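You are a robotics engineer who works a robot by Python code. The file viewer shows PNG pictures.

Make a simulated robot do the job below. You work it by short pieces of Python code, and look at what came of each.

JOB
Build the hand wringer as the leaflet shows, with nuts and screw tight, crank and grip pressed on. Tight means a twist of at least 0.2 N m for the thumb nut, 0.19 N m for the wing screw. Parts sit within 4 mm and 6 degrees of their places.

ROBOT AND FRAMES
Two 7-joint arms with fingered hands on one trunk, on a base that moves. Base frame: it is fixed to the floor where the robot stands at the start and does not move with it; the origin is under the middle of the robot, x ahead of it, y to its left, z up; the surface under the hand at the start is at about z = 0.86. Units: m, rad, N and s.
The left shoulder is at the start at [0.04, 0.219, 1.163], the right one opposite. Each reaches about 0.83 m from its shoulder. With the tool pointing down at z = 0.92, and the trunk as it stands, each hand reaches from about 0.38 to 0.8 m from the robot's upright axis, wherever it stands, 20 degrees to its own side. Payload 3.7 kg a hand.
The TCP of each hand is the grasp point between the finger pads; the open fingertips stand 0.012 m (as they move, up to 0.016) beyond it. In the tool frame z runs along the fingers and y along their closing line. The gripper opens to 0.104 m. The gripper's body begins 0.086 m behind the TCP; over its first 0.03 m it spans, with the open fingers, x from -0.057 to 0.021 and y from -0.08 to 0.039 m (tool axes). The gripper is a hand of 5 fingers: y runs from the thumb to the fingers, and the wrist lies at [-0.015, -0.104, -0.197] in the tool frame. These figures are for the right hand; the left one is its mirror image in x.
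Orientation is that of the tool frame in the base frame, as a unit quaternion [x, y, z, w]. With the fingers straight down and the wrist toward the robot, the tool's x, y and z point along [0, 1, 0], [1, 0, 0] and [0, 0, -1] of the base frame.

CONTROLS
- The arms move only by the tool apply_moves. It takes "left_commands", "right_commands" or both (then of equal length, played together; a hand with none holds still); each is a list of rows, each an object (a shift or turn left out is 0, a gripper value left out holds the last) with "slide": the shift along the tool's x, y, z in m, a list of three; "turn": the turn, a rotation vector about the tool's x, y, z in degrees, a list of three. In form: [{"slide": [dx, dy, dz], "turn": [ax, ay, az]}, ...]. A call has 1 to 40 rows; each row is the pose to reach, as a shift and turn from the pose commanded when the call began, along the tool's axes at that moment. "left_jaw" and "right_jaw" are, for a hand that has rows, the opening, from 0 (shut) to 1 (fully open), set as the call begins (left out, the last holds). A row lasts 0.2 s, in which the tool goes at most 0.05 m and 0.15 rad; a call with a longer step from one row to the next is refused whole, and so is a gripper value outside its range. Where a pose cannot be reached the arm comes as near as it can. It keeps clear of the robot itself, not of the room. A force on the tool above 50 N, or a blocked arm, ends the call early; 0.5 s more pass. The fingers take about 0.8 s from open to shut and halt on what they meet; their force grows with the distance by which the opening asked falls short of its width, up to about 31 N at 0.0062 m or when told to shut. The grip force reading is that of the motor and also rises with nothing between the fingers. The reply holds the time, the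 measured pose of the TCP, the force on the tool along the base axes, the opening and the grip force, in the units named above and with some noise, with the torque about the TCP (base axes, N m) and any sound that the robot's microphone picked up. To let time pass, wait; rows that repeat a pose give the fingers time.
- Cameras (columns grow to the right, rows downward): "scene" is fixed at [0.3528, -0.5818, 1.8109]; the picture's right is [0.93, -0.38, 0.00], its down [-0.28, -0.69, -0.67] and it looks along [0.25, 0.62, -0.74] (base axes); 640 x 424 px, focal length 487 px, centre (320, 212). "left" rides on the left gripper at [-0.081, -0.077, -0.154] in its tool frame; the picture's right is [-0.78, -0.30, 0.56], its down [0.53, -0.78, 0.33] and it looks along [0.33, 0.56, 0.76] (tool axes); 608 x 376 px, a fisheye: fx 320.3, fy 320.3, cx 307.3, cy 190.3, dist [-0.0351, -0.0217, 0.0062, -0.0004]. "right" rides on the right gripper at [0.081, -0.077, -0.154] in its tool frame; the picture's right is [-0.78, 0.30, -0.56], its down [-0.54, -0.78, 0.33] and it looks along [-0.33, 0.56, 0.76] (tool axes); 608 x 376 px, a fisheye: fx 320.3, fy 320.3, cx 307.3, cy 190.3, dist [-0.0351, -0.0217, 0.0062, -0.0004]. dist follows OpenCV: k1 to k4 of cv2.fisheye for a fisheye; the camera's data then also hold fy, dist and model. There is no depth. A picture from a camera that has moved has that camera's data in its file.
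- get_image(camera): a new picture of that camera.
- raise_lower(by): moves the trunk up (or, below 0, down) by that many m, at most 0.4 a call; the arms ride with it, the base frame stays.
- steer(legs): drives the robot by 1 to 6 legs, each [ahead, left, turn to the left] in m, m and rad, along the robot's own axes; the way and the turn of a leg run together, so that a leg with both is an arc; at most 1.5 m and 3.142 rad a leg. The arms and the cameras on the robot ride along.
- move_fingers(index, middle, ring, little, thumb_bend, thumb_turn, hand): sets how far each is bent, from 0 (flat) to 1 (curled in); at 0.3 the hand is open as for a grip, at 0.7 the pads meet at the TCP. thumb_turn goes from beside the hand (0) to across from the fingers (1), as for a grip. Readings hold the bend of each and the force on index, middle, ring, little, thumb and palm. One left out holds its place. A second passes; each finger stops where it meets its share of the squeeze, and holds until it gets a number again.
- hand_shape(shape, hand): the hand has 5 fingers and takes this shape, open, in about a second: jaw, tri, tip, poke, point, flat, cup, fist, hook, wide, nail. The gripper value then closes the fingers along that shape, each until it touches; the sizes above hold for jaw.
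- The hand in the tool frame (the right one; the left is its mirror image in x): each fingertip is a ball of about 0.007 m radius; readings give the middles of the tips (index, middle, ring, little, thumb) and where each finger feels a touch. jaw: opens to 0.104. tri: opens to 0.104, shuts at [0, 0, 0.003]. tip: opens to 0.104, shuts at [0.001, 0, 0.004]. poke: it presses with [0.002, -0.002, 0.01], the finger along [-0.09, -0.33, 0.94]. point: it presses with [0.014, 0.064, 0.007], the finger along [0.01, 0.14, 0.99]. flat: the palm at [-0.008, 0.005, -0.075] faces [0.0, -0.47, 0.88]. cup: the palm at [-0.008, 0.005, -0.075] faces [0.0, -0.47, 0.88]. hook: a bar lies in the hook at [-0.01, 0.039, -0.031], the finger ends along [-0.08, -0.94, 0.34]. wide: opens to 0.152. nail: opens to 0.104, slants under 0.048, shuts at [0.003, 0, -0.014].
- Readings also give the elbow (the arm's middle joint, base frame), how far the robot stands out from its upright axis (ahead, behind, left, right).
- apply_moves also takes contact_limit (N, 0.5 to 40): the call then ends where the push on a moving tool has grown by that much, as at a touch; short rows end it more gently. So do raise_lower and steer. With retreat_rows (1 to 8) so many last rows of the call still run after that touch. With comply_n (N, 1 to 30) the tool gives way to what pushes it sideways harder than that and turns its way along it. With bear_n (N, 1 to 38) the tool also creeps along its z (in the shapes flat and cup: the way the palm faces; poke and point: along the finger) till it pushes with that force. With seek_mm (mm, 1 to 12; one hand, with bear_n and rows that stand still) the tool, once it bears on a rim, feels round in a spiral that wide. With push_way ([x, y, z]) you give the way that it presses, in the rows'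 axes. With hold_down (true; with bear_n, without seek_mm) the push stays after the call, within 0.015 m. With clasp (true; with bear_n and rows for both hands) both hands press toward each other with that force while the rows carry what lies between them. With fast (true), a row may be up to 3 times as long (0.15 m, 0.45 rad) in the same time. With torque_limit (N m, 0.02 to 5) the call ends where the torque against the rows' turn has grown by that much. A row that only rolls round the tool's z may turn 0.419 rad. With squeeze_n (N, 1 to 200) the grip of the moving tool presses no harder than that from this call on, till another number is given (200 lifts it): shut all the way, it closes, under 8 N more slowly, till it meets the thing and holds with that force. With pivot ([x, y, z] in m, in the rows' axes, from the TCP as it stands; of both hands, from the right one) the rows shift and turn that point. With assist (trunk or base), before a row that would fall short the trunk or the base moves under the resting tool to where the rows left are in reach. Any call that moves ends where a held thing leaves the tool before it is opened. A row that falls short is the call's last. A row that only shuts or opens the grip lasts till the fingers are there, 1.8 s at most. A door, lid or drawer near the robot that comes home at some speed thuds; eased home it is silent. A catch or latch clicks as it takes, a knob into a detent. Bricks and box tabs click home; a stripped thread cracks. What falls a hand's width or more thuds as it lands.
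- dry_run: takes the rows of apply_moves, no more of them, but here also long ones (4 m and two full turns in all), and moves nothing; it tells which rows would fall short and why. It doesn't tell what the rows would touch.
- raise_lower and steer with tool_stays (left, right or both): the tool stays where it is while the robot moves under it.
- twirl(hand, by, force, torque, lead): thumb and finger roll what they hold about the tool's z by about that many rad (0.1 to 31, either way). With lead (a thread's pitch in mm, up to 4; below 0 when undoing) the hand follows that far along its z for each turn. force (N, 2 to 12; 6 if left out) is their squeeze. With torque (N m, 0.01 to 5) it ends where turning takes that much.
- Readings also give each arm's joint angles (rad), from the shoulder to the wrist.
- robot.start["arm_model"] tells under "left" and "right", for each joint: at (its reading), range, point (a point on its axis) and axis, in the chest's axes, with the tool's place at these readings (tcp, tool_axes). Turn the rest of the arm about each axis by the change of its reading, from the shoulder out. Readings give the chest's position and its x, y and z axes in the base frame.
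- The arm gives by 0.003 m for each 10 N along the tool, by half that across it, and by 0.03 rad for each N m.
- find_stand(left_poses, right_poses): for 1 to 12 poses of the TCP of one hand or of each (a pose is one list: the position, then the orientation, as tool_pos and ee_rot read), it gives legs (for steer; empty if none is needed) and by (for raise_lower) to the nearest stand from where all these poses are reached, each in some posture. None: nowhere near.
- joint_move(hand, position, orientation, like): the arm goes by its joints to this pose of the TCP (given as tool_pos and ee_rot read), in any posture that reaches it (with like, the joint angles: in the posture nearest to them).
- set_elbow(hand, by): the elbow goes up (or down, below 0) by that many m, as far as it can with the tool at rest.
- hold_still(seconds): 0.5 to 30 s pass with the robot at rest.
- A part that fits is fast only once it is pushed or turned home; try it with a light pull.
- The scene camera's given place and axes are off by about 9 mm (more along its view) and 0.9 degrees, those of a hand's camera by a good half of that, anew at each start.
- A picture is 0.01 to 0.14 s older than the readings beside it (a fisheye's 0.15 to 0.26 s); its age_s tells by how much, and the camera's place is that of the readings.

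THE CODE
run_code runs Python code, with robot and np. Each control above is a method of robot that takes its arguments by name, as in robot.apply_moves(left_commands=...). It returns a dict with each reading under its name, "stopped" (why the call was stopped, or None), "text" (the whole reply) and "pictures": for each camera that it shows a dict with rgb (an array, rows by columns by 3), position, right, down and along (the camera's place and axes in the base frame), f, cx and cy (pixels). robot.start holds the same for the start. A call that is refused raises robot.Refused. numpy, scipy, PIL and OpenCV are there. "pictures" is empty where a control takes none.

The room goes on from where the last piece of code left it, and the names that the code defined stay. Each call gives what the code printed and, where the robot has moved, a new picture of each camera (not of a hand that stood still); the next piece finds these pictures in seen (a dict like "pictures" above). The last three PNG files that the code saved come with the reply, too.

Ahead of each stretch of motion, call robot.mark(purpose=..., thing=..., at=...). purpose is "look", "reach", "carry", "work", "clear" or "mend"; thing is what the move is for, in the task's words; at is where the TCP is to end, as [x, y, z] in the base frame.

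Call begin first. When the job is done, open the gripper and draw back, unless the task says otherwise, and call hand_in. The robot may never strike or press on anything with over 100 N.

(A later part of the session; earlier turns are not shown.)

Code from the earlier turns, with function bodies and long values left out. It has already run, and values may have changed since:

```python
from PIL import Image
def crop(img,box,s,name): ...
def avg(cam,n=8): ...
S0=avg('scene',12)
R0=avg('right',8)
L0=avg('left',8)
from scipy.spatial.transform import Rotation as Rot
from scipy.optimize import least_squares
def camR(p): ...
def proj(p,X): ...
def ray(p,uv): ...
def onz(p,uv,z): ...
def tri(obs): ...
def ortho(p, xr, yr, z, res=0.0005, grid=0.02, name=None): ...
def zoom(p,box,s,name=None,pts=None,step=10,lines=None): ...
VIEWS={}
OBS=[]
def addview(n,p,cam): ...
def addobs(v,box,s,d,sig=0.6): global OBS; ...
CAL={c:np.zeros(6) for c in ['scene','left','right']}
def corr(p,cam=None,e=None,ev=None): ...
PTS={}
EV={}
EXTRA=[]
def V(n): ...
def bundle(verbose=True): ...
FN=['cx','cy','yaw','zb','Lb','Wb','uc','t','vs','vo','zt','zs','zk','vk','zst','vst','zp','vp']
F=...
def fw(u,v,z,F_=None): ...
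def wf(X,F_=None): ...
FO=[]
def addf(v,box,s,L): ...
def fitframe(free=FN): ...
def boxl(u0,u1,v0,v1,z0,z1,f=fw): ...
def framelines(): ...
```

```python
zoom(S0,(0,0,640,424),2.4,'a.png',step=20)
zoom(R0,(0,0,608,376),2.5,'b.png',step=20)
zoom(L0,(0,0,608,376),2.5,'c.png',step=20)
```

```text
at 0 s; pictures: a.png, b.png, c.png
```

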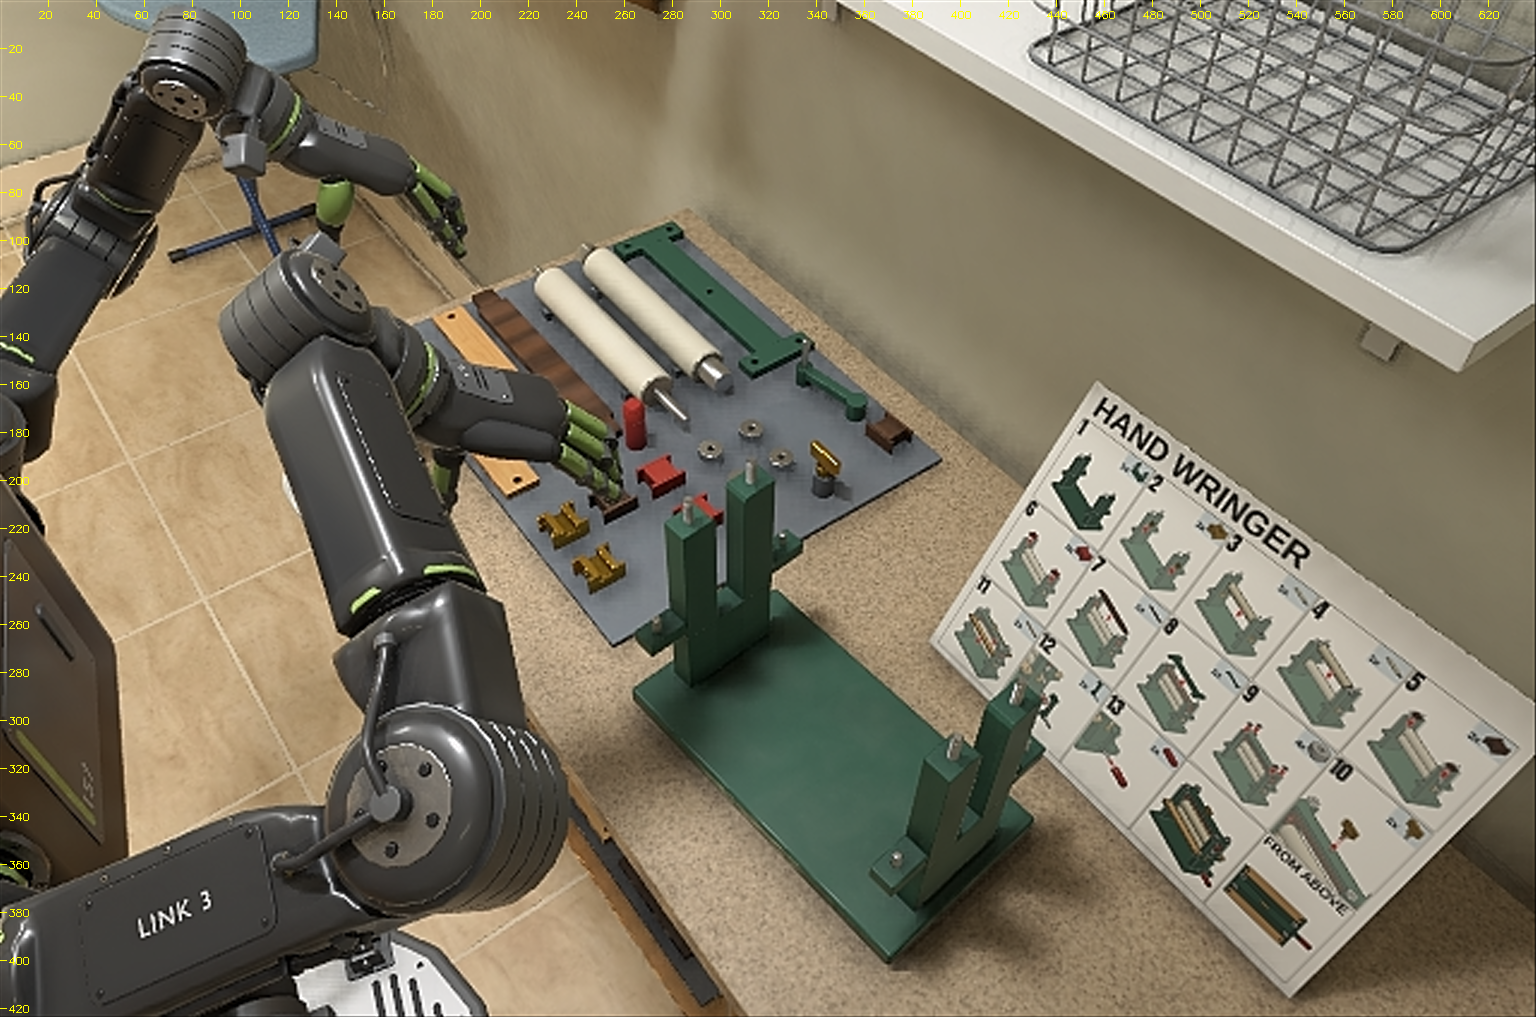

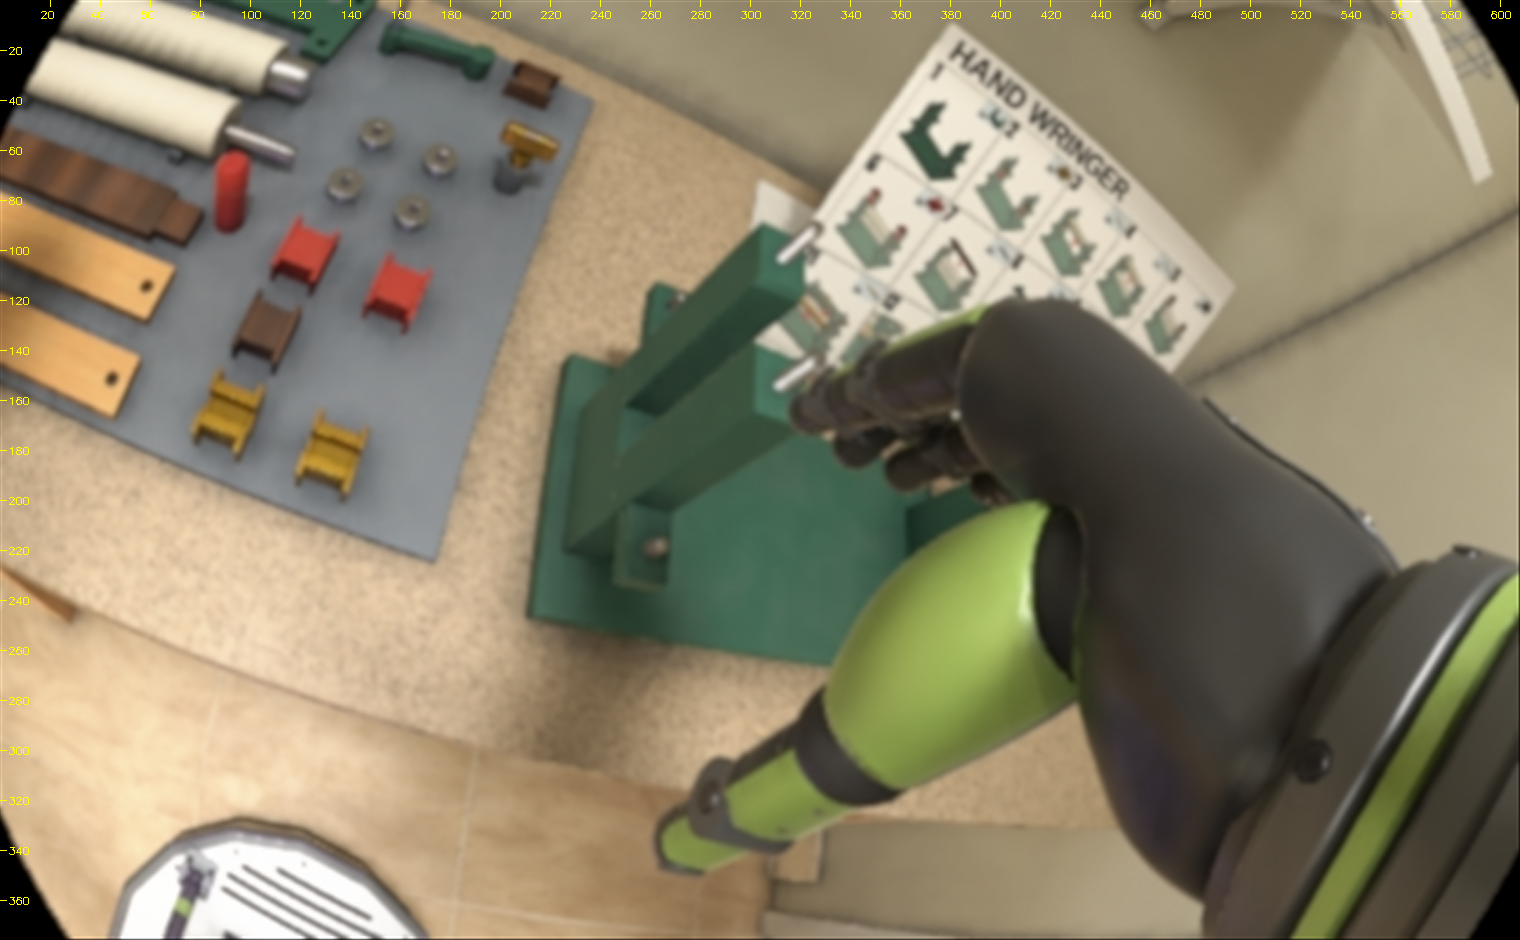

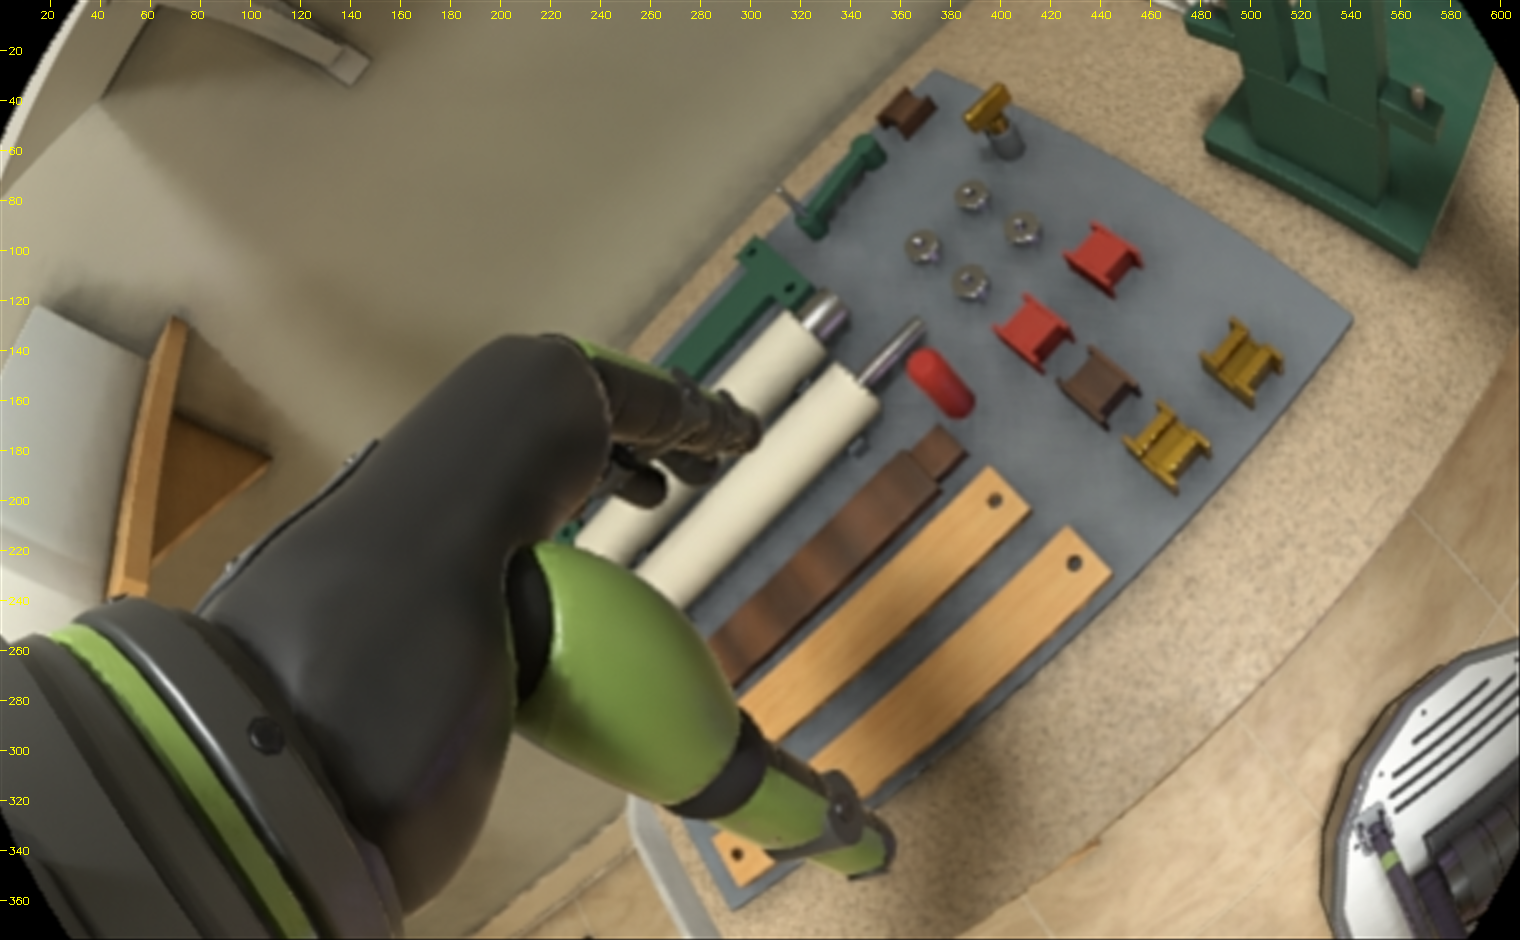

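```python
S,Rr,Ll=V('S0'),V('R0'),V('L0')
print('shelf corner top',tri([(S,(1472/2.4,345/2.4)),(Rr,(1492/2.5,176/2.5))]))
print('leaflet TL',tri([(S,(1098/2.4,380/2.4)),(Rr,(950/2.5,22/2.5))]))
print('leaflet BL',onz(S,(930/2.4,640/2.4),0.85),'BR',onz(S,(1291/2.4,997/2.4),0.85))
print('leg',onz(Ll,(1097/2.5,845/2.5),0.0),onz(Rr,(72/2.5,618/2.5),0.0))
print('edge',[onz(Ll,np.array(u)/2.5,0.849) for u in[(1100,835),(1400,520),(1500,370)]],[onz(Rr,np.array(u)/2.5,0.849) for u in[(250,680),(600,775),(1000,822)]])
print('wall',[onz(S,np.array(u)/2.4,0.849) for u in[(690,210),(1020,470),(1530,900)]])
print('dark band',[onz(S,np.array(u)/2.4,0.0) for u in[(700,1005),(575,830)]])
print('base front',[onz(Rr,np.array(u)/2.5,z) for u in[(240,818),(370,865)] for z in(0.1,0.3)])
print('shelf front',[onz(S,np.array(u)/2.4,1.35) for u in[(1472,345),(870,0)]])
print('bracket',onz(Ll,(352/2.5,75/2.5),1.2))
AM=robot.start['arm_model']
def fk_chest(hand,q,full=False):
    m=AM[hand]; R=np.eye(3); t=np.zeros(3); pts=[]; axs=[]
    for i in range(7):
        p=np.array(m['point'][i]); a=np.array(m['axis'][i]); a/=np.linalg.norm(a)
        pts.append(R@p+t); axs.append(R@a)
        Ri=Rot.from_rotvec(a*(q[i]-m['at'][i])).as_matrix()
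        t=R@(p-Ri@p)+t; R=R@Ri
    T=np.array(m['tool_axes']).T
    u,_,vt=np.linalg.svd(T); T=u@vt
    if full: return R@np.array(m['tcp'])+t,R@T,np.array(pts),np.array(axs)
    return R@np.array(m['tcp'])+t,R@T
for h in['left','right']:
    p,Rm,pts,_=fk_chest(h,AM[h]['at'],True); print(h,(pts-p)@Rm, np.linalg.norm(np.diff(pts,axis=0),axis=1))
```

```text
shelf corner top (array([ 0.8689, -0.3056,  1.4292]), [array([ 0.1, -0.6]), array([-0.1,  0.3])])
leaflet TL (array([0.9416, 0.0095, 1.1159]), [array([-0.,  0.]), array([ 0., -0.])])
leaflet BL [ 0.7902 -0.0284  0.85  ] BR [ 0.8934 -0.4491  0.85  ]
leg [0.3063 0.5613 0.    ] [ 0.3161  0.5521 -0.    ]
edge [array([0.3182, 0.3798, 0.849 ]), array([0.3784, 0.1396, 0.849 ]), array([0.4066, 0.015 , 0.849 ])] [array([0.374 , 0.1487, 0.849 ]), array([ 0.4291, -0.0665,  0.849 ]), array([ 0.5223, -0.4302,  0.849 ])]
wall [array([0.8288, 0.7571, 0.849 ]), array([0.9983, 0.1416, 0.849 ]), array([ 1.1394, -0.4635,  0.849 ])]
dark band [array([0.5367, 0.0037, 0.    ]), array([0.4462, 0.3468, 0.    ])]
base front [array([0.2197, 0.1427, 0.1   ]), array([0.2409, 0.1369, 0.3   ]), array([ 0.2576, -0.062 ,  0.1   ]), array([ 0.2725, -0.0343,  0.3   ])]
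shelf front [array([ 0.9752, -0.2489,  1.35  ]), array([0.8345, 0.2934, 1.35  ])]
bracket [1.0405 0.5845 1.2   ]
left [[-0.2135 -0.3519 -0.0128]
 [-0.145  -0.352  -0.0128]
 [-0.0546 -0.3252  0.0005]
 [ 0.1544 -0.2495  0.0165]
 [ 0.1205 -0.1954 -0.0551]
 [ 0.015  -0.1044 -0.1973]
 [ 0.015  -0.0713 -0.1533]] [0.0685 0.0952 0.2229 0.0959 0.1991 0.055 ]
right [[-0.1758 -0.3837  0.0055]
 [-0.2443 -0.3837  0.0055]
 [-0.2659 -0.298  -0.0297]
 [-0.2975 -0.0958 -0.1182]
 [-0.2075 -0.0863 -0.1493]
 [-0.015  -0.1044 -0.1973]
 [-0.015  -0.0713 -0.1533]] [0.0685 0.0951 0.223  0.0958 0.1992 0.055 ]
at 0 s; pictures: none, as the robot has not moved
```

```python
a=zoom(S0,(218,203,268,253),12); b=zoom(R0,(70,140,155,205),7); c=zoom(L0,(440,120,520,205),7)
def tile(ims,name,cols=None):
    cols=cols or len(ims); rows=[ims[i:i+cols] for i in range(0,len(ims),cols)]
    W=max(sum(i.shape[1] for i in r) for r in rows); Hs=[max(i.shape[0] for i in r) for r in rows]
    out=np.zeros((sum(Hs),W,3),np.uint8); y=0
    for r,h in zip(rows,Hs):
        x=0
        for i in r: out[y:y+i.shape[0],x:x+i.shape[1]]=i; x+=i.shape[1]
        y+=h
    Image.fromarray(out).save(name)
zoom(S0,(218,203,268,253),20,'a.png'); zoom(R0,(70,140,155,205),14,'b.png'); zoom(L0,(440,120,520,205),14,'c.png')
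```

```text
at 0 s; pictures: a.png, b.png, c.png
```

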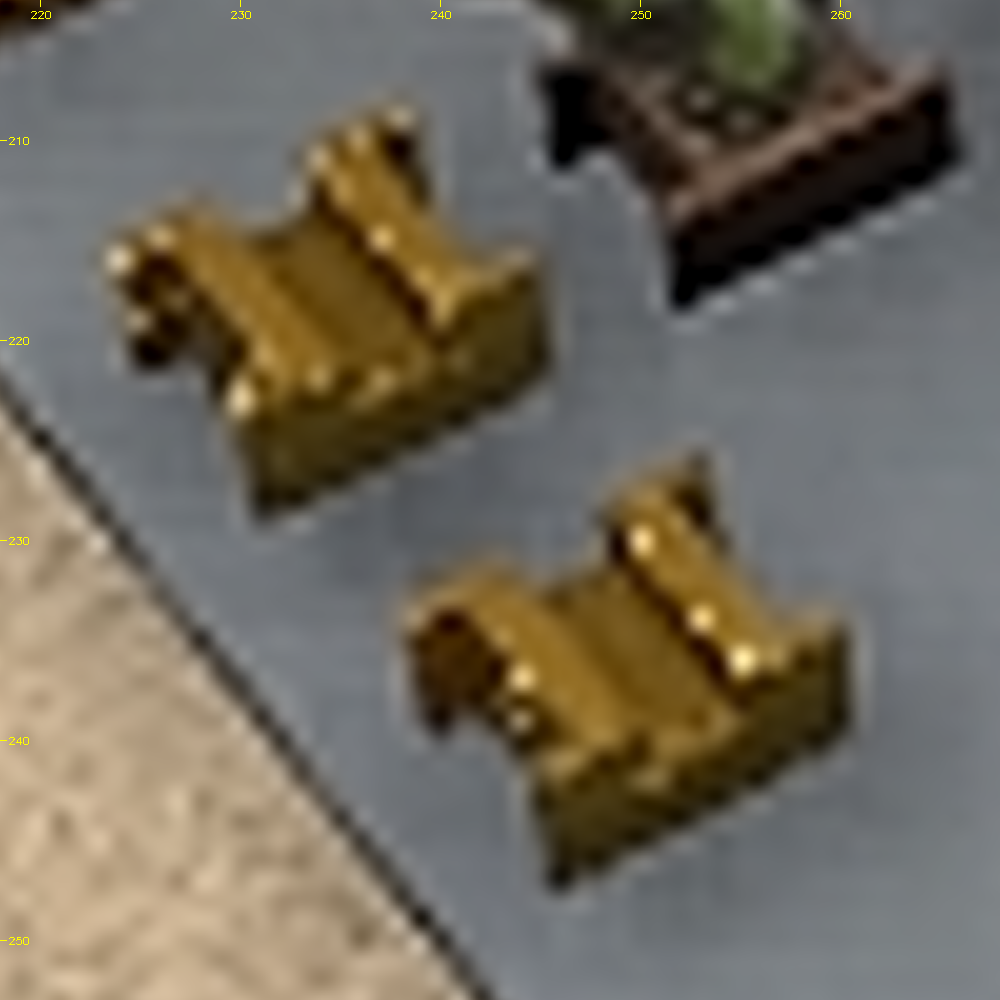

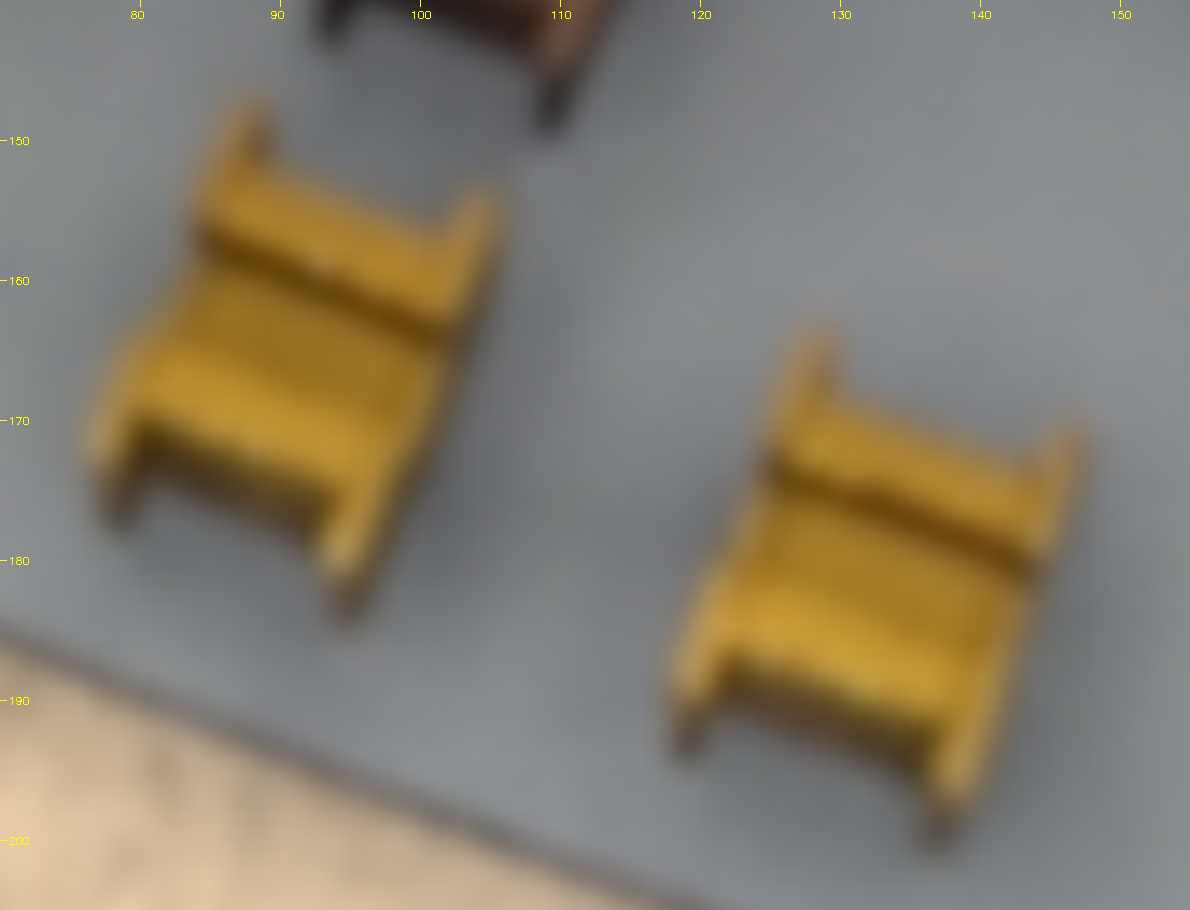

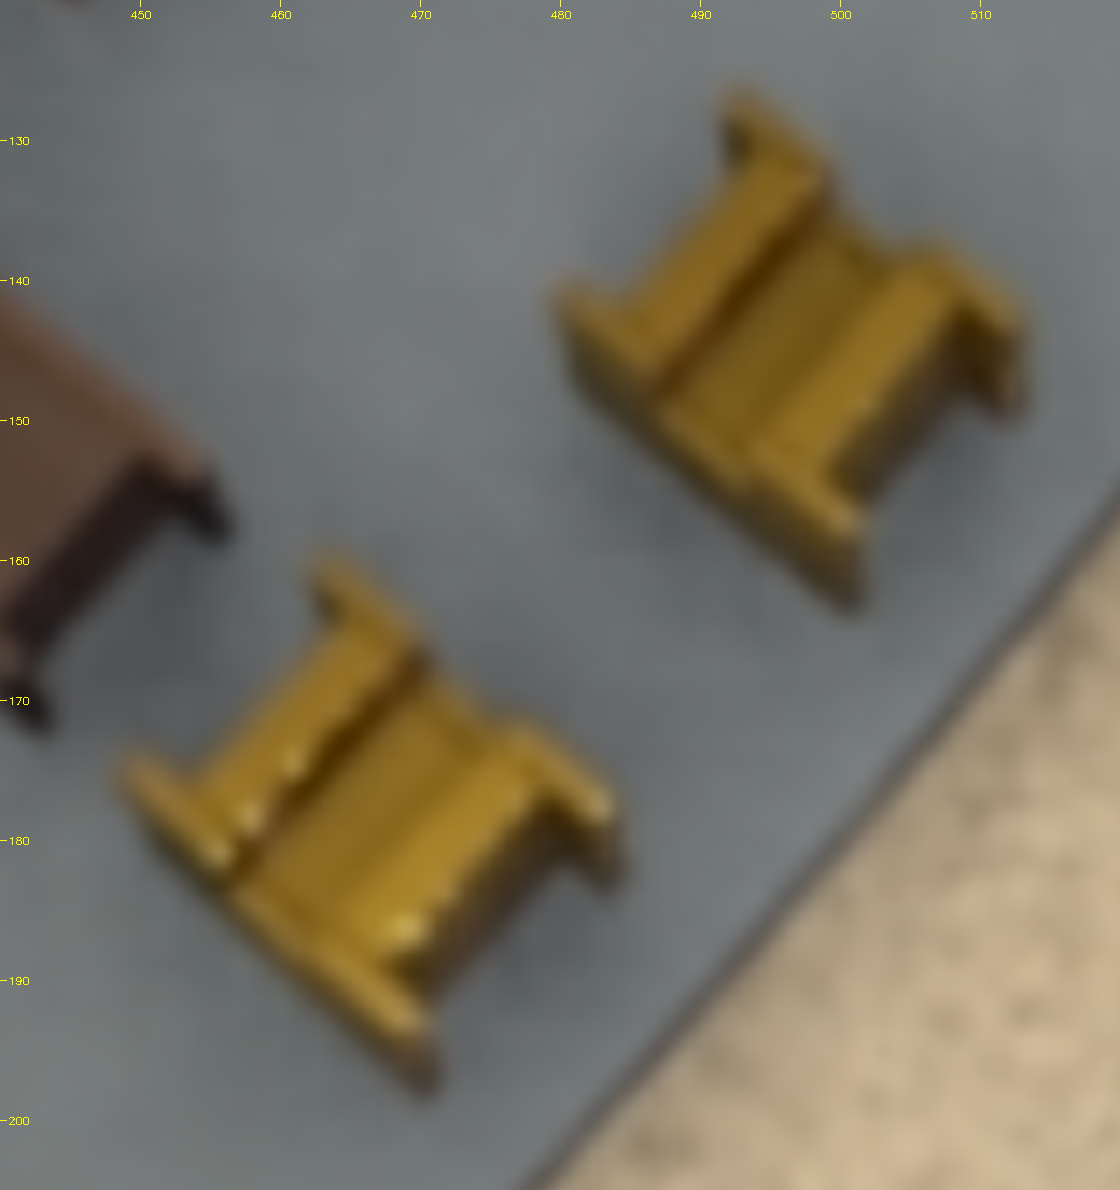

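```python
def T(*a):
    X,e=tri([(V(v),np.array(box)+np.array(uv)/s) for v,box,s,uv in a]); return X,np.abs(e).max()
bs,br,bl=('S0',(218,203),20),('R0',(70,140),14),('L0',(440,120),14)
C1={'NL':T((*bs,(103,255)),(*br,(80,447)),(*bl,(415,1045))),'FL':T((*bs,(400,100)),(*br,(240,88)),(*bl,(113,772))),'FR':T((*bs,(542,262)),(*br,(507,190)),(*bl,(333,540))),'NR':T((*bs,(240,412)),(*br,(352,580)),(*bl,(618,803))),'NRb':T((*bs,(258,522)),(*br,(360,632)),(*bl,(625,885)))}
C2={'NL':T((*bs,(397,610)),(*br,(667,700)),(*bl,(848,535))),'FL':T((*bs,(700,448)),(*br,(805,315)),(*bl,(548,295))),'FR':T((*bs,(850,618)),(*br,(1097,427)),(*bl,(745,75))),'NR':T((*bs,(540,778)),(*br,(968,812)),(*bl,(1028,315))),'NRb':T((*bs,(556,893)),(*br,(952,860)),(*bl,(1028,412)))}
for C in(C1,C2):
    for k,v in C.items(): print(k,v[0]*1000,v[1])
    c=np.mean([C[k][0] for k in['NL','FL','FR','NR']],0); dv=(C['FL'][0]+C['FR'][0]-C['NL'][0]-C['NR'][0])/2; du=(C['NR'][0]+C['FR'][0]-C['NL'][0]-C['FL'][0])/2
    print('c',c,'Lv',np.linalg.norm(dv),np.degrees(np.arctan2(dv[1],dv[0])),'Lu',np.linalg.norm(du),np.degrees(np.arctan2(du[0],-du[1])))
Z=np.array([0,0,1.])
def uv_(yaw):
    a=np.radians(yaw); return np.array([np.sin(a),-np.cos(a),0]),np.array([np.cos(a),np.sin(a),0])
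def RYZ(y,z):
    z=np.array(z,float); z/=np.linalg.norm(z); y=np.array(y,float); y=y-z*(y@z); y/=np.linalg.norm(y)
    return np.array([np.cross(y,z),y,z]).T
def Rside(yaw,phi,sg=1):
    u,v=uv_(yaw); p=np.radians(phi); return RYZ(sg*u,np.cos(p)*v-np.sin(p)*Z)
def Rdown(yaw,tilt=0):
    u,v=uv_(yaw); p=np.radians(tilt); return RYZ(v*np.cos(p)+Z*np.sin(p),-Z*np.cos(p)+v*np.sin(p))
def ik(hand,p,R,stand=(0,0,0,1.1617),seeds=12,q0=None,all_=False):
    Rb=Rot.from_euler('z',stand[2],degrees=True).as_matrix(); pc=Rb.T@(np.array(p)-[stand[0],stand[1],stand[3]]); Rc=Rb.T@R
    rg=np.array(AM[hand]['range']); mid=rg.mean(1); hw=(rg[:,1]-rg[:,0])/2
    def f(q,qr):
        a,b=fk_chest(hand,q)
        return np.concatenate([(a-pc)*100,Rot.from_matrix(b@Rc.T).as_rotvec()*20,0.05*(((q-mid)/hw)**3 if qr is None else (q-qr))])
    rs=np.random.RandomState(0); out=[]
    for i in range(seeds if q0 is None else 1):
        s=np.clip(q0 if q0 is not None else (np.array(AM[hand]['at']) if i==0 else mid+hw*rs.uniform(-.7,.7,7)),rg[:,0]+1e-3,rg[:,1]-1e-3)
        r=least_squares(f,s,bounds=(rg[:,0],rg[:,1]),args=(q0,),max_nfev=40)
        e=np.linalg.norm(r.fun[:6]); mg=np.min(hw-np.abs(r.x-mid))
        el=Rb@fk_chest(hand,r.x,True)[2][3]+[stand[0],stand[1],stand[3]]
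        out.append((round(e,2),round(mg,2),r.x,el))
    out.sort(key=lambda o:(o[0]>0.05 and o[0],-o[1]))
    return out if all_ else out[0]
import time; t=time.time()
for nm,p,R in[('b1',(0.48,0.237,0.86),Rside(14,25)),('b2',(0.497,0.168,0.86),Rside(14,25)),('Ltop',fw(-.144,-.012,1.11),Rside(19,25)),('Lbot',fw(-.144,-.012,.96),Rside(19,25)),('Rtop',fw(.144,-.012,1.11),Rside(19,25)),('Rbot',fw(.144,-.012,.96),Rside(19,25))]:
    print(nm,ik('left',p,R,seeds=4))
print(time.time()-t)
```

```text
NL [467.6492 252.1591 877.6255] 1.0
FL [510.1202 262.9052 878.0407] 0.4
FR [518.3993 229.4382 878.4145] 0.7
NR [475.76   219.552  877.5057] 0.6
NRb [476.4609 220.565  855.4484] 0.6
c [0.493  0.241  0.8779] Lv 0.043792764237502245 13.626678799685765 Lu 0.03403850360686154 13.931200217889872
NL [484.9748 182.5223 877.3314] 0.4
FL [527.4944 193.5395 877.437 ] 0.5
FR [535.4084 159.5382 878.485 ] 0.6
NR [493.2042 150.006  877.5951] 0.6
NRb [493.7519 150.3334 855.1402] 0.8
c [0.5103 0.1714 0.8777] Lv 0.043593021206864695 13.633555396065821 Lu 0.03423061482897997 13.64162476650205
b1 (np.float64(0.0), np.float64(0.39), array([ 0.2513,  1.1442, -0.8255,  2.1235, -0.2374, -0.4119, -0.0267]), array([0.0874, 0.4999, 1.0266]))
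b2 (np.float64(0.0), np.float64(0.4), array([ 0.3413,  0.8992, -0.8709,  2.1087, -0.1009, -0.5947, -0.2862]), array([0.1206, 0.4562, 0.9704]))
Ltop (np.float64(0.0), np.float64(0.57), array([ 1.7194,  0.4998, -1.595 ,  1.9445,  0.524 , -1.1101,  0.1011]), array([0.3229, 0.3514, 1.2056]))
Lbot (np.float64(0.0), np.float64(0.62), array([ 0.9616,  0.4389, -1.2062,  1.8939,  0.04  , -1.0806, -0.2069]), array([0.2844, 0.3352, 1.0004]))
Rtop (np.float64(2.15), np.float64(0.0), array([ 1.6585, -0.4014, -1.571 ,  0.7193,  0.5818, -0.768 , -0.1027]), array([0.3211, 0.0746, 1.1878]))
Rbot (np.float64(2.64), np.float64(0.0), array([ 1.3245, -0.4014, -1.5712,  0.6785,  0.1555, -0.6646,  0.0797]), array([0.3138, 0.0748, 1.0937]))
3.284105062484741
at 0 s; pictures: none, as the robot has not moved
```

```python
ut,vt=uv_(14)
def ds(d,s): return vt[:2]*d-ut[:2]*s
KP=[('b1',(0.48,0.237,0.87),Rside(14,25)),('b2',(0.497,0.168,0.87),Rside(14,25)),('Ltop',fw(-.144,-.012,1.11),Rside(19,25)),('Lbot',fw(-.144,-.012,.965),Rside(19,25)),('Rtop',fw(.144,-.012,1.11),Rside(19,25)),('Rbot',fw(.144,-.012,.965),Rside(19,25)),
('roll1',(*ds(.725,.345),.88),Rdown(14,15)),('roll2',(*ds(.798,.345),.88),Rdown(14,15)),('midtop',fw(0,0,1.15),Rdown(19,0)),('midbot',fw(0,0,.97),Rdown(19,15)),
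('brown1',(.555,.257,.865),Rside(14,80)),('brown2',(.875,.24,.865),Rdown(14,0)),('red1',(.615,.272,.865),Rside(14,80)),('Ltd',fw(-.144,0,1.11),Rside(19,80)),('Rtd',fw(.144,0,1.11),Rside(19,80)),('Rtd2',fw(.144,0,1.04),Rside(19,80)),
('topbar',(*ds(.888,.345),.86),Rdown(14,0)),('nutB',(.732,.3,.865),Rdown(0,0)),('nutRF',fw(.144,.034,1.13),Rdown(-40,0)),('nutRN',fw(.144,-.034,1.13),Rdown(-40,0)),('screw',(.78,.19,.90),Rdown(14,0)),('board',(*ds(.53,.345),.86),Rdown(14,0))]
WO={'left':np.array([0.015,-0.1044,-0.1973]),'right':np.array([-0.015,-0.1044,-0.1973])}
def wd(hand,p,R,st):
    Rb=Rot.from_euler('z',st[2],degrees=True).as_matrix()
    sh=Rb@np.array([0.038,0.217 if hand=='left' else -0.221,0])+[st[0],st[1],st[3]]
    return np.linalg.norm(np.array(p)+R@WO[hand]-sh)
for st in[(*ds(.1,-.17),-20,1.16),(*ds(.1,-.15),0,1.16),(*ds(.1,-.1),-20,1.16),(*ds(.1,-.07),-35,1.16)]:
    print(np.round(st,3),[(n,round(wd('left',p,R,st),2)) for n,p,R in KP])
st=(*ds(.1,-.12),-20,1.16)
for n,p,R in KP: print(n,ik('left',p,R,st,seeds=3))
```

```text
[  0.138  -0.141 -20.      1.16 ] [('b1', np.float64(0.32)), ('b2', np.float64(0.27)), ('Ltop', np.float64(0.14)), ('Lbot', np.float64(0.16)), ('Rtop', np.float64(0.35)), ('Rbot', np.float64(0.36)), ('roll1', np.float64(0.5)), ('roll2', np.float64(0.55)), ('midtop', np.float64(0.39)), ('midbot', np.float64(0.31)), ('brown1', np.float64(0.41)), ('brown2', np.float64(0.56)), ('red1', np.float64(0.46)), ('Ltd', np.float64(0.33)), ('Rtd', np.float64(0.46)), ('Rtd2', np.float64(0.44)), ('topbar', np.float64(0.66)), ('nutB', np.float64(0.47)), ('nutRF', np.float64(0.48)), ('nutRN', np.float64(0.44)), ('screw', np.float64(0.45)), ('board', np.float64(0.42))]
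[ 0.133 -0.121  0.     1.16 ] [('b1', np.float64(0.3)), ('b2', np.float64(0.27)), ('Ltop', np.float64(0.22)), ('Lbot', np.float64(0.23)), ('Rtop', np.float64(0.43)), ('Rbot', np.float64(0.44)), ('roll1', np.float64(0.51)), ('roll2', np.float64(0.56)), ('midtop', np.float64(0.47)), ('midbot', np.float64(0.4)), ('brown1', np.float64(0.44)), ('brown2', np.float64(0.62)), ('red1', np.float64(0.49)), ('Ltd', np.float64(0.39)), ('Rtd', np.float64(0.54)), ('Rtd2', np.float64(0.53)), ('topbar', np.float64(0.68)), ('nutB', np.float64(0.52)), ('nutRF', np.float64(0.56)), ('nutRN', np.float64(0.52)), ('screw', np.float64(0.51)), ('board', np.float64(0.4))]
[  0.121  -0.073 -20.      1.16 ] [('b1', np.float64(0.27)), ('b2', np.float64(0.23)), ('Ltop', np.float64(0.17)), ('Lbot', np.float64(0.19)), ('Rtop', np.float64(0.41)), ('Rbot', np.float64(0.42)), ('roll1', np.float64(0.45)), ('roll2', np.float64(0.51)), ('midtop', np.float64(0.43)), ('midbot', np.float64(0.37)), ('brown1', np.float64(0.38)), ('brown2', np.float64(0.56)), ('red1', np.float64(0.43)), ('Ltd', np.float64(0.34)), ('Rtd', np.float64(0.5)), ('Rtd2', np.float64(0.49)), ('topbar', np.float64(0.62)), ('nutB', np.float64(0.45)), ('nutRF', np.float64(0.52)), ('nutRN', np.float64(0.49)), ('screw', np.float64(0.45)), ('board', np.float64(0.36))]
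[  0.114  -0.044 -35.      1.16 ] [('b1', np.float64(0.27)), ('b2', np.float64(0.23)), ('Ltop', np.float64(0.13)), ('Lbot', np.float64(0.16)), ('Rtop', np.float64(0.38)), ('Rbot', np.float64(0.39)), ('roll1', np.float64(0.44)), ('roll2', np.float64(0.49)), ('midtop', np.float64(0.4)), ('midbot', np.float64(0.34)), ('brown1', np.float64(0.36)), ('brown2', np.float64(0.52)), ('red1', np.float64(0.41)), ('Ltd', np.float64(0.3)), ('Rtd', np.float64(0.47)), ('Rtd2', np.float64(0.45)), ('topbar', np.float64(0.6)), ('nutB', np.float64(0.42)), ('nutRF', np.float64(0.49)), ('nutRN', np.float64(0.46)), ('screw', np.float64(0.42)), ('board', np.float64(0.36))]
b1 (np.float64(0.0), np.float64(0.2), array([ 0.909 ,  2.0467, -2.3   ,  2.317 ,  1.4204,  0.879 , -1.7204]), array([0.2292, 0.4084, 1.2321]))
b2 (np.float64(0.0), np.float64(0.05), array([ 0.7893,  1.82  , -2.1704,  2.4592, -1.3748, -1.002 ,  1.0608]), array([0.2936, 0.4091, 1.1974]))
Ltop (np.float64(5.43), np.float64(0.0), array([ 1.285 ,  1.1217, -0.7505,  2.5133, -2.1891,  1.6523,  3.002 ]), array([0.4709, 0.311 , 1.1335]))
Lbot (np.float64(4.81), np.float64(0.0), array([-0.2011, -0.4014,  0.2699,  2.5133, -2.859 ,  1.0232,  1.2625]), array([0.1585, 0.0007, 0.8688]))
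Rtop (np.float64(0.0), np.float64(0.56), array([ 1.8869,  0.3157, -1.7643,  1.8862,  0.5918, -1.4497,  0.4201]), array([0.539 , 0.0731, 1.2537]))
Rbot (np.float64(0.0), np.float64(0.51), array([ 1.0554,  0.3012, -1.3238,  1.8444, -0.0894, -1.5   ,  0.0396]), array([0.5169, 0.0772, 1.0138]))
roll1 (np.float64(0.0), np.float64(0.82), array([-0.2498,  0.6702,  1.2027,  1.5274,  0.8665, -1.1844, -0.3963]), array([0.2604, 0.3154, 0.9299]))
roll2 (np.float64(0.0), np.float64(0.93), array([-0.0525,  0.8298,  1.0178,  1.2322,  0.8309, -1.0811, -0.426 ]), array([0.3203, 0.3296, 0.9596]))
midtop (np.float64(0.0), np.float64(0.25), array([ 2.2251,  0.5441, -1.796 ,  1.7683,  1.5093, -1.7556,  1.7799]), array([0.4986, 0.1598, 1.3295]))
midbot (np.float64(0.0), np.float64(0.09), array([ 0.4897, -0.202 , -0.3798,  2.049 , -0.8354, -1.9165,  0.5406]), array([ 0.3644, -0.023 ,  0.897 ]))
brown1 (np.float64(0.0), np.float64(0.61), array([ 0.9188,  1.9361, -1.4918,  1.9009, -0.7146,  0.6574,  1.4956]), array([0.2699, 0.4091, 1.2202]))
brown2 (np.float64(0.0), np.float64(0.93), array([ 0.912 ,  0.9164, -0.6404,  0.9697,  0.7456, -1.0675,  0.5109]), array([0.4796, 0.2703, 1.0504]))
red1 (np.float64(0.0), np.float64(0.77), array([ 0.6941,  1.7933, -1.2244,  1.6615, -0.6464,  0.7522,  1.4634]), array([0.3171, 0.4027, 1.2056]))
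Ltd (np.float64(0.0), np.float64(0.39), array([ 1.2133,  1.2369, -0.5928,  2.1196,  1.6828, -1.5204, -0.0844]), array([0.4436, 0.3382, 1.1372]))
Rtd (np.float64(0.0), np.float64(0.74), array([ 1.7268,  0.4441, -1.3313,  1.4133,  1.4527, -1.2628,  0.0527]), array([0.5495, 0.1108, 1.2122]))
Rtd2 (np.float64(0.0), np.float64(0.72), array([ 1.4736,  0.4465, -1.177 ,  1.4991,  1.2304, -1.2846,  0.0604]), array([0.553 , 0.1114, 1.1408]))
topbar (np.float64(1.27), np.float64(0.1), array([ 1.0481,  1.1354, -0.4786,  0.1314,  1.3095, -0.841 , -0.6413]), array([0.4573, 0.3202, 1.1062]))
nutB (np.float64(0.0), np.float64(0.93), array([-0.1745,  1.2449,  0.2028,  1.5804,  1.0404, -0.979 ,  0.3563]), array([0.3417, 0.3816, 1.0619]))
nutRF (np.float64(0.0), np.float64(0.64), array([ 1.7708,  0.4071, -1.3371,  1.304 ,  1.3277, -1.3705,  0.5618]), array([0.5472, 0.0999, 1.2257]))
nutRN (np.float64(0.0), np.float64(0.68), array([ 1.9024,  0.4068, -1.5041,  1.5087,  1.4112, -1.3229,  0.8045]), array([0.5379, 0.1026, 1.2604]))
screw (np.float64(0.0), np.float64(0.78), array([ 0.8073,  1.2151, -0.7961,  1.6158,  0.8127, -1.2285,  0.9669]), array([0.4294, 0.3396, 1.0862]))
board (np.float64(0.0), np.float64(0.51), array([-0.6106,  0.3724,  1.4717,  1.9362,  1.0108, -1.4924, -0.361 ]), array([0.1286, 0.2807, 0.9238]))
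at 0 s; pictures: none, as the robot has not moved
```

```python
for nm,p,R in[('b1',(0.48,0.237,0.87),Rside(14,25,-1)),('b2',(0.497,0.168,0.87),Rside(14,25,-1)),('b2up',(0.47,0.16,1.0),Rside(14,25,-1)),('mid',fw(-.144,-.1,1.15),Rside(19,25,-1)),('Rtop',fw(.144,-.012,1.12),Rside(19,25,-1)),('Rbot',fw(.144,-.012,.965),Rside(19,25,-1))]:
    print(nm,ik('right',p,R,seeds=4))
ST=dict(robot.start)
def upd(r,keys=None,show=True):
    for k,v in r.items():
        if k!='pictures': ST[k]=v
    if r.get('stopped'): print('STOPPED:',r['stopped'])
    return r
robot.mark(purpose='reach',thing='brass bearing',at=[0.497,0.168,0.87])
r=upd(robot.hand_shape(shape='tip',hand='right'))
print(r['text'])
```

```text
b1 (np.float64(0.0), np.float64(0.39), array([ 0.9884, -0.0133, -1.5674,  1.4855, -0.033 , -0.6377, -0.1616]), array([ 0.303 , -0.1968,  0.9882]))
b2 (np.float64(0.0), np.float64(0.59), array([ 1.0782,  0.1935, -1.644 ,  1.6385, -0.0497, -0.5838, -0.0402]), array([ 0.3153, -0.2624,  1.0121]))
b2up (np.float64(0.0), np.float64(0.07), array([ 0.7612,  0.0593, -0.9934,  1.9298, -2.7959,  1.0424,  2.257 ]), array([ 0.2654, -0.223 ,  0.9399]))
mid (np.float64(0.0), np.float64(0.43), array([ 1.2474,  0.6463, -0.8689,  2.0854, -1.9362,  0.9579,  2.1817]), array([ 0.2911, -0.4   ,  1.0909]))
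Rtop (np.float64(0.0), np.float64(0.99), array([ 1.4339,  0.8466, -1.1068,  1.1151, -0.8849,  1.0155,  0.8804]), array([ 0.2608, -0.447 ,  1.1403]))
Rbot (np.float64(0.0), np.float64(1.03), array([ 1.2084,  0.8412, -1.2497,  1.0696, -0.6298,  0.8496,  0.4878]), array([ 0.2514, -0.445 ,  1.0879]))
clock: 0.9
left_tool_pos: [0.3949, 0.3658, 1.1492]
left_ee_rot: [0.707, 0.707, -0.002, 0.0]
left_contact_force: [-0.2, -0.1, 0.5]
left_moment: [0.01, 0.02, -0.01]
left_width: 0.1037
left_gripper_force: 0.0
left_shape: jaw
left_bend: [0.3, 0.3, 0.3, 0.3, 0.3, 0.97]
left_finger forces: [0.0, 0.0, 0.1, 0.0, 0.0, 0.0]
left_fingertips: [[-0.0057, 0.0583, 0.0027], [0.0109, 0.0591, 0.0035], [0.0278, 0.0598, 0.0], [0.0436, 0.0576, -0.0186], [0.0, -0.0592, 0.0018]]
left_joint angles: [1.119, 1.251, -0.298, 2.063, 1.405, -1.873, 0.588]
left_elbow: [0.1422, 0.5178, 1.134]
right_tool_pos: [0.4259, 0.0265, 1.1672]
right_ee_rot: [0.707, 0.707, -0.001, 0.0]
right_contact_force: [0.4, 0.9, -0.2]
right_moment: [-0.01, -0.01, 0.02]
right_width: 0.103
right_gripper_force: 0.0
right_shape: tip
right_bend: [0.31, 0.9, 0.92, 0.92, 0.3, 0.97]
right_finger forces: [0.1, 0.1, 0.0, 0.1, 0.0, 0.1]
right_fingertips: [[0.0008, 0.058, 0.0031], [-0.009, -0.0037, -0.0429], [-0.0244, -0.0079, -0.0508], [-0.0374, -0.0092, -0.0549], [0.0003, -0.0594, 0.0026]]
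right_joint angles: [1.96, 0.229, -1.304, 1.784, -1.778, 1.82, -1.646]
right_elbow: [0.3241, -0.272, 1.2879]
trunk travel left (down, up): [-0.4, 0.071]
robot x, y, heading: [0.0014, 0.0009, 0.001]
stands out: [0.493, 0.344, 0.596, 0.329]
chest position: [0.0019, 0.0019, 1.1617]
chest axes: [[1.0, 0.0, -0.0017], [0.0, 1.0, -0.0018], [0.0017, 0.0018, 1.0]]
at 1 s; pictures: scene
```

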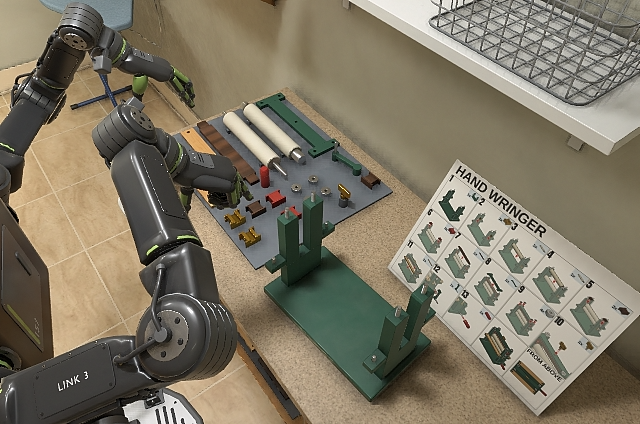

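```python
def pose(h):
    return np.array(ST[h+'_tool_pos'],float),Rot.from_quat(ST[h+'_ee_rot']).as_matrix()
print(type(r['right_ee_rot']),r['right_ee_rot'],r['right_tool_pos'])
S1=corr(avg('scene',6),'scene'); R1=corr(avg('right',4),'right')
def tips(h):
    p,R=pose(h); return p+np.array(ST[h+'_fingertips'])@R.T
def tpt(h,x):
    p,R=pose(h); return p+np.array(x)@R.T
zoom(S1,(80,20,280,230),6,'a.png',pts=np.vstack([tips('right'),tips('left'),tpt('right',[[-0.008,0.005,-0.075],[-0.015,-0.104,-0.197]]),tpt('left',[[0.008,0.005,-0.075],[0.015,-0.104,-0.197],[-0.081,-0.077,-0.154]])]))
zoom(R1,(200,60,608,376),3,'b.png',pts=np.vstack([tips('right'),tpt('right',[[-0.008,0.005,-0.075],[0,0,0]])]))
print(R1['position'],camR(R1))
```

```text
<class 'list'> [0.707, 0.707, -0.001, 0.0] [0.4259, 0.0265, 1.1672]
[0.3492 0.1075 1.3193] [[ 0.2954 -0.7791  0.553 ]
 [-0.7749 -0.5339 -0.3382]
 [ 0.5587 -0.3286 -0.7615]]
at 1 s; pictures: a.png, b.png
```

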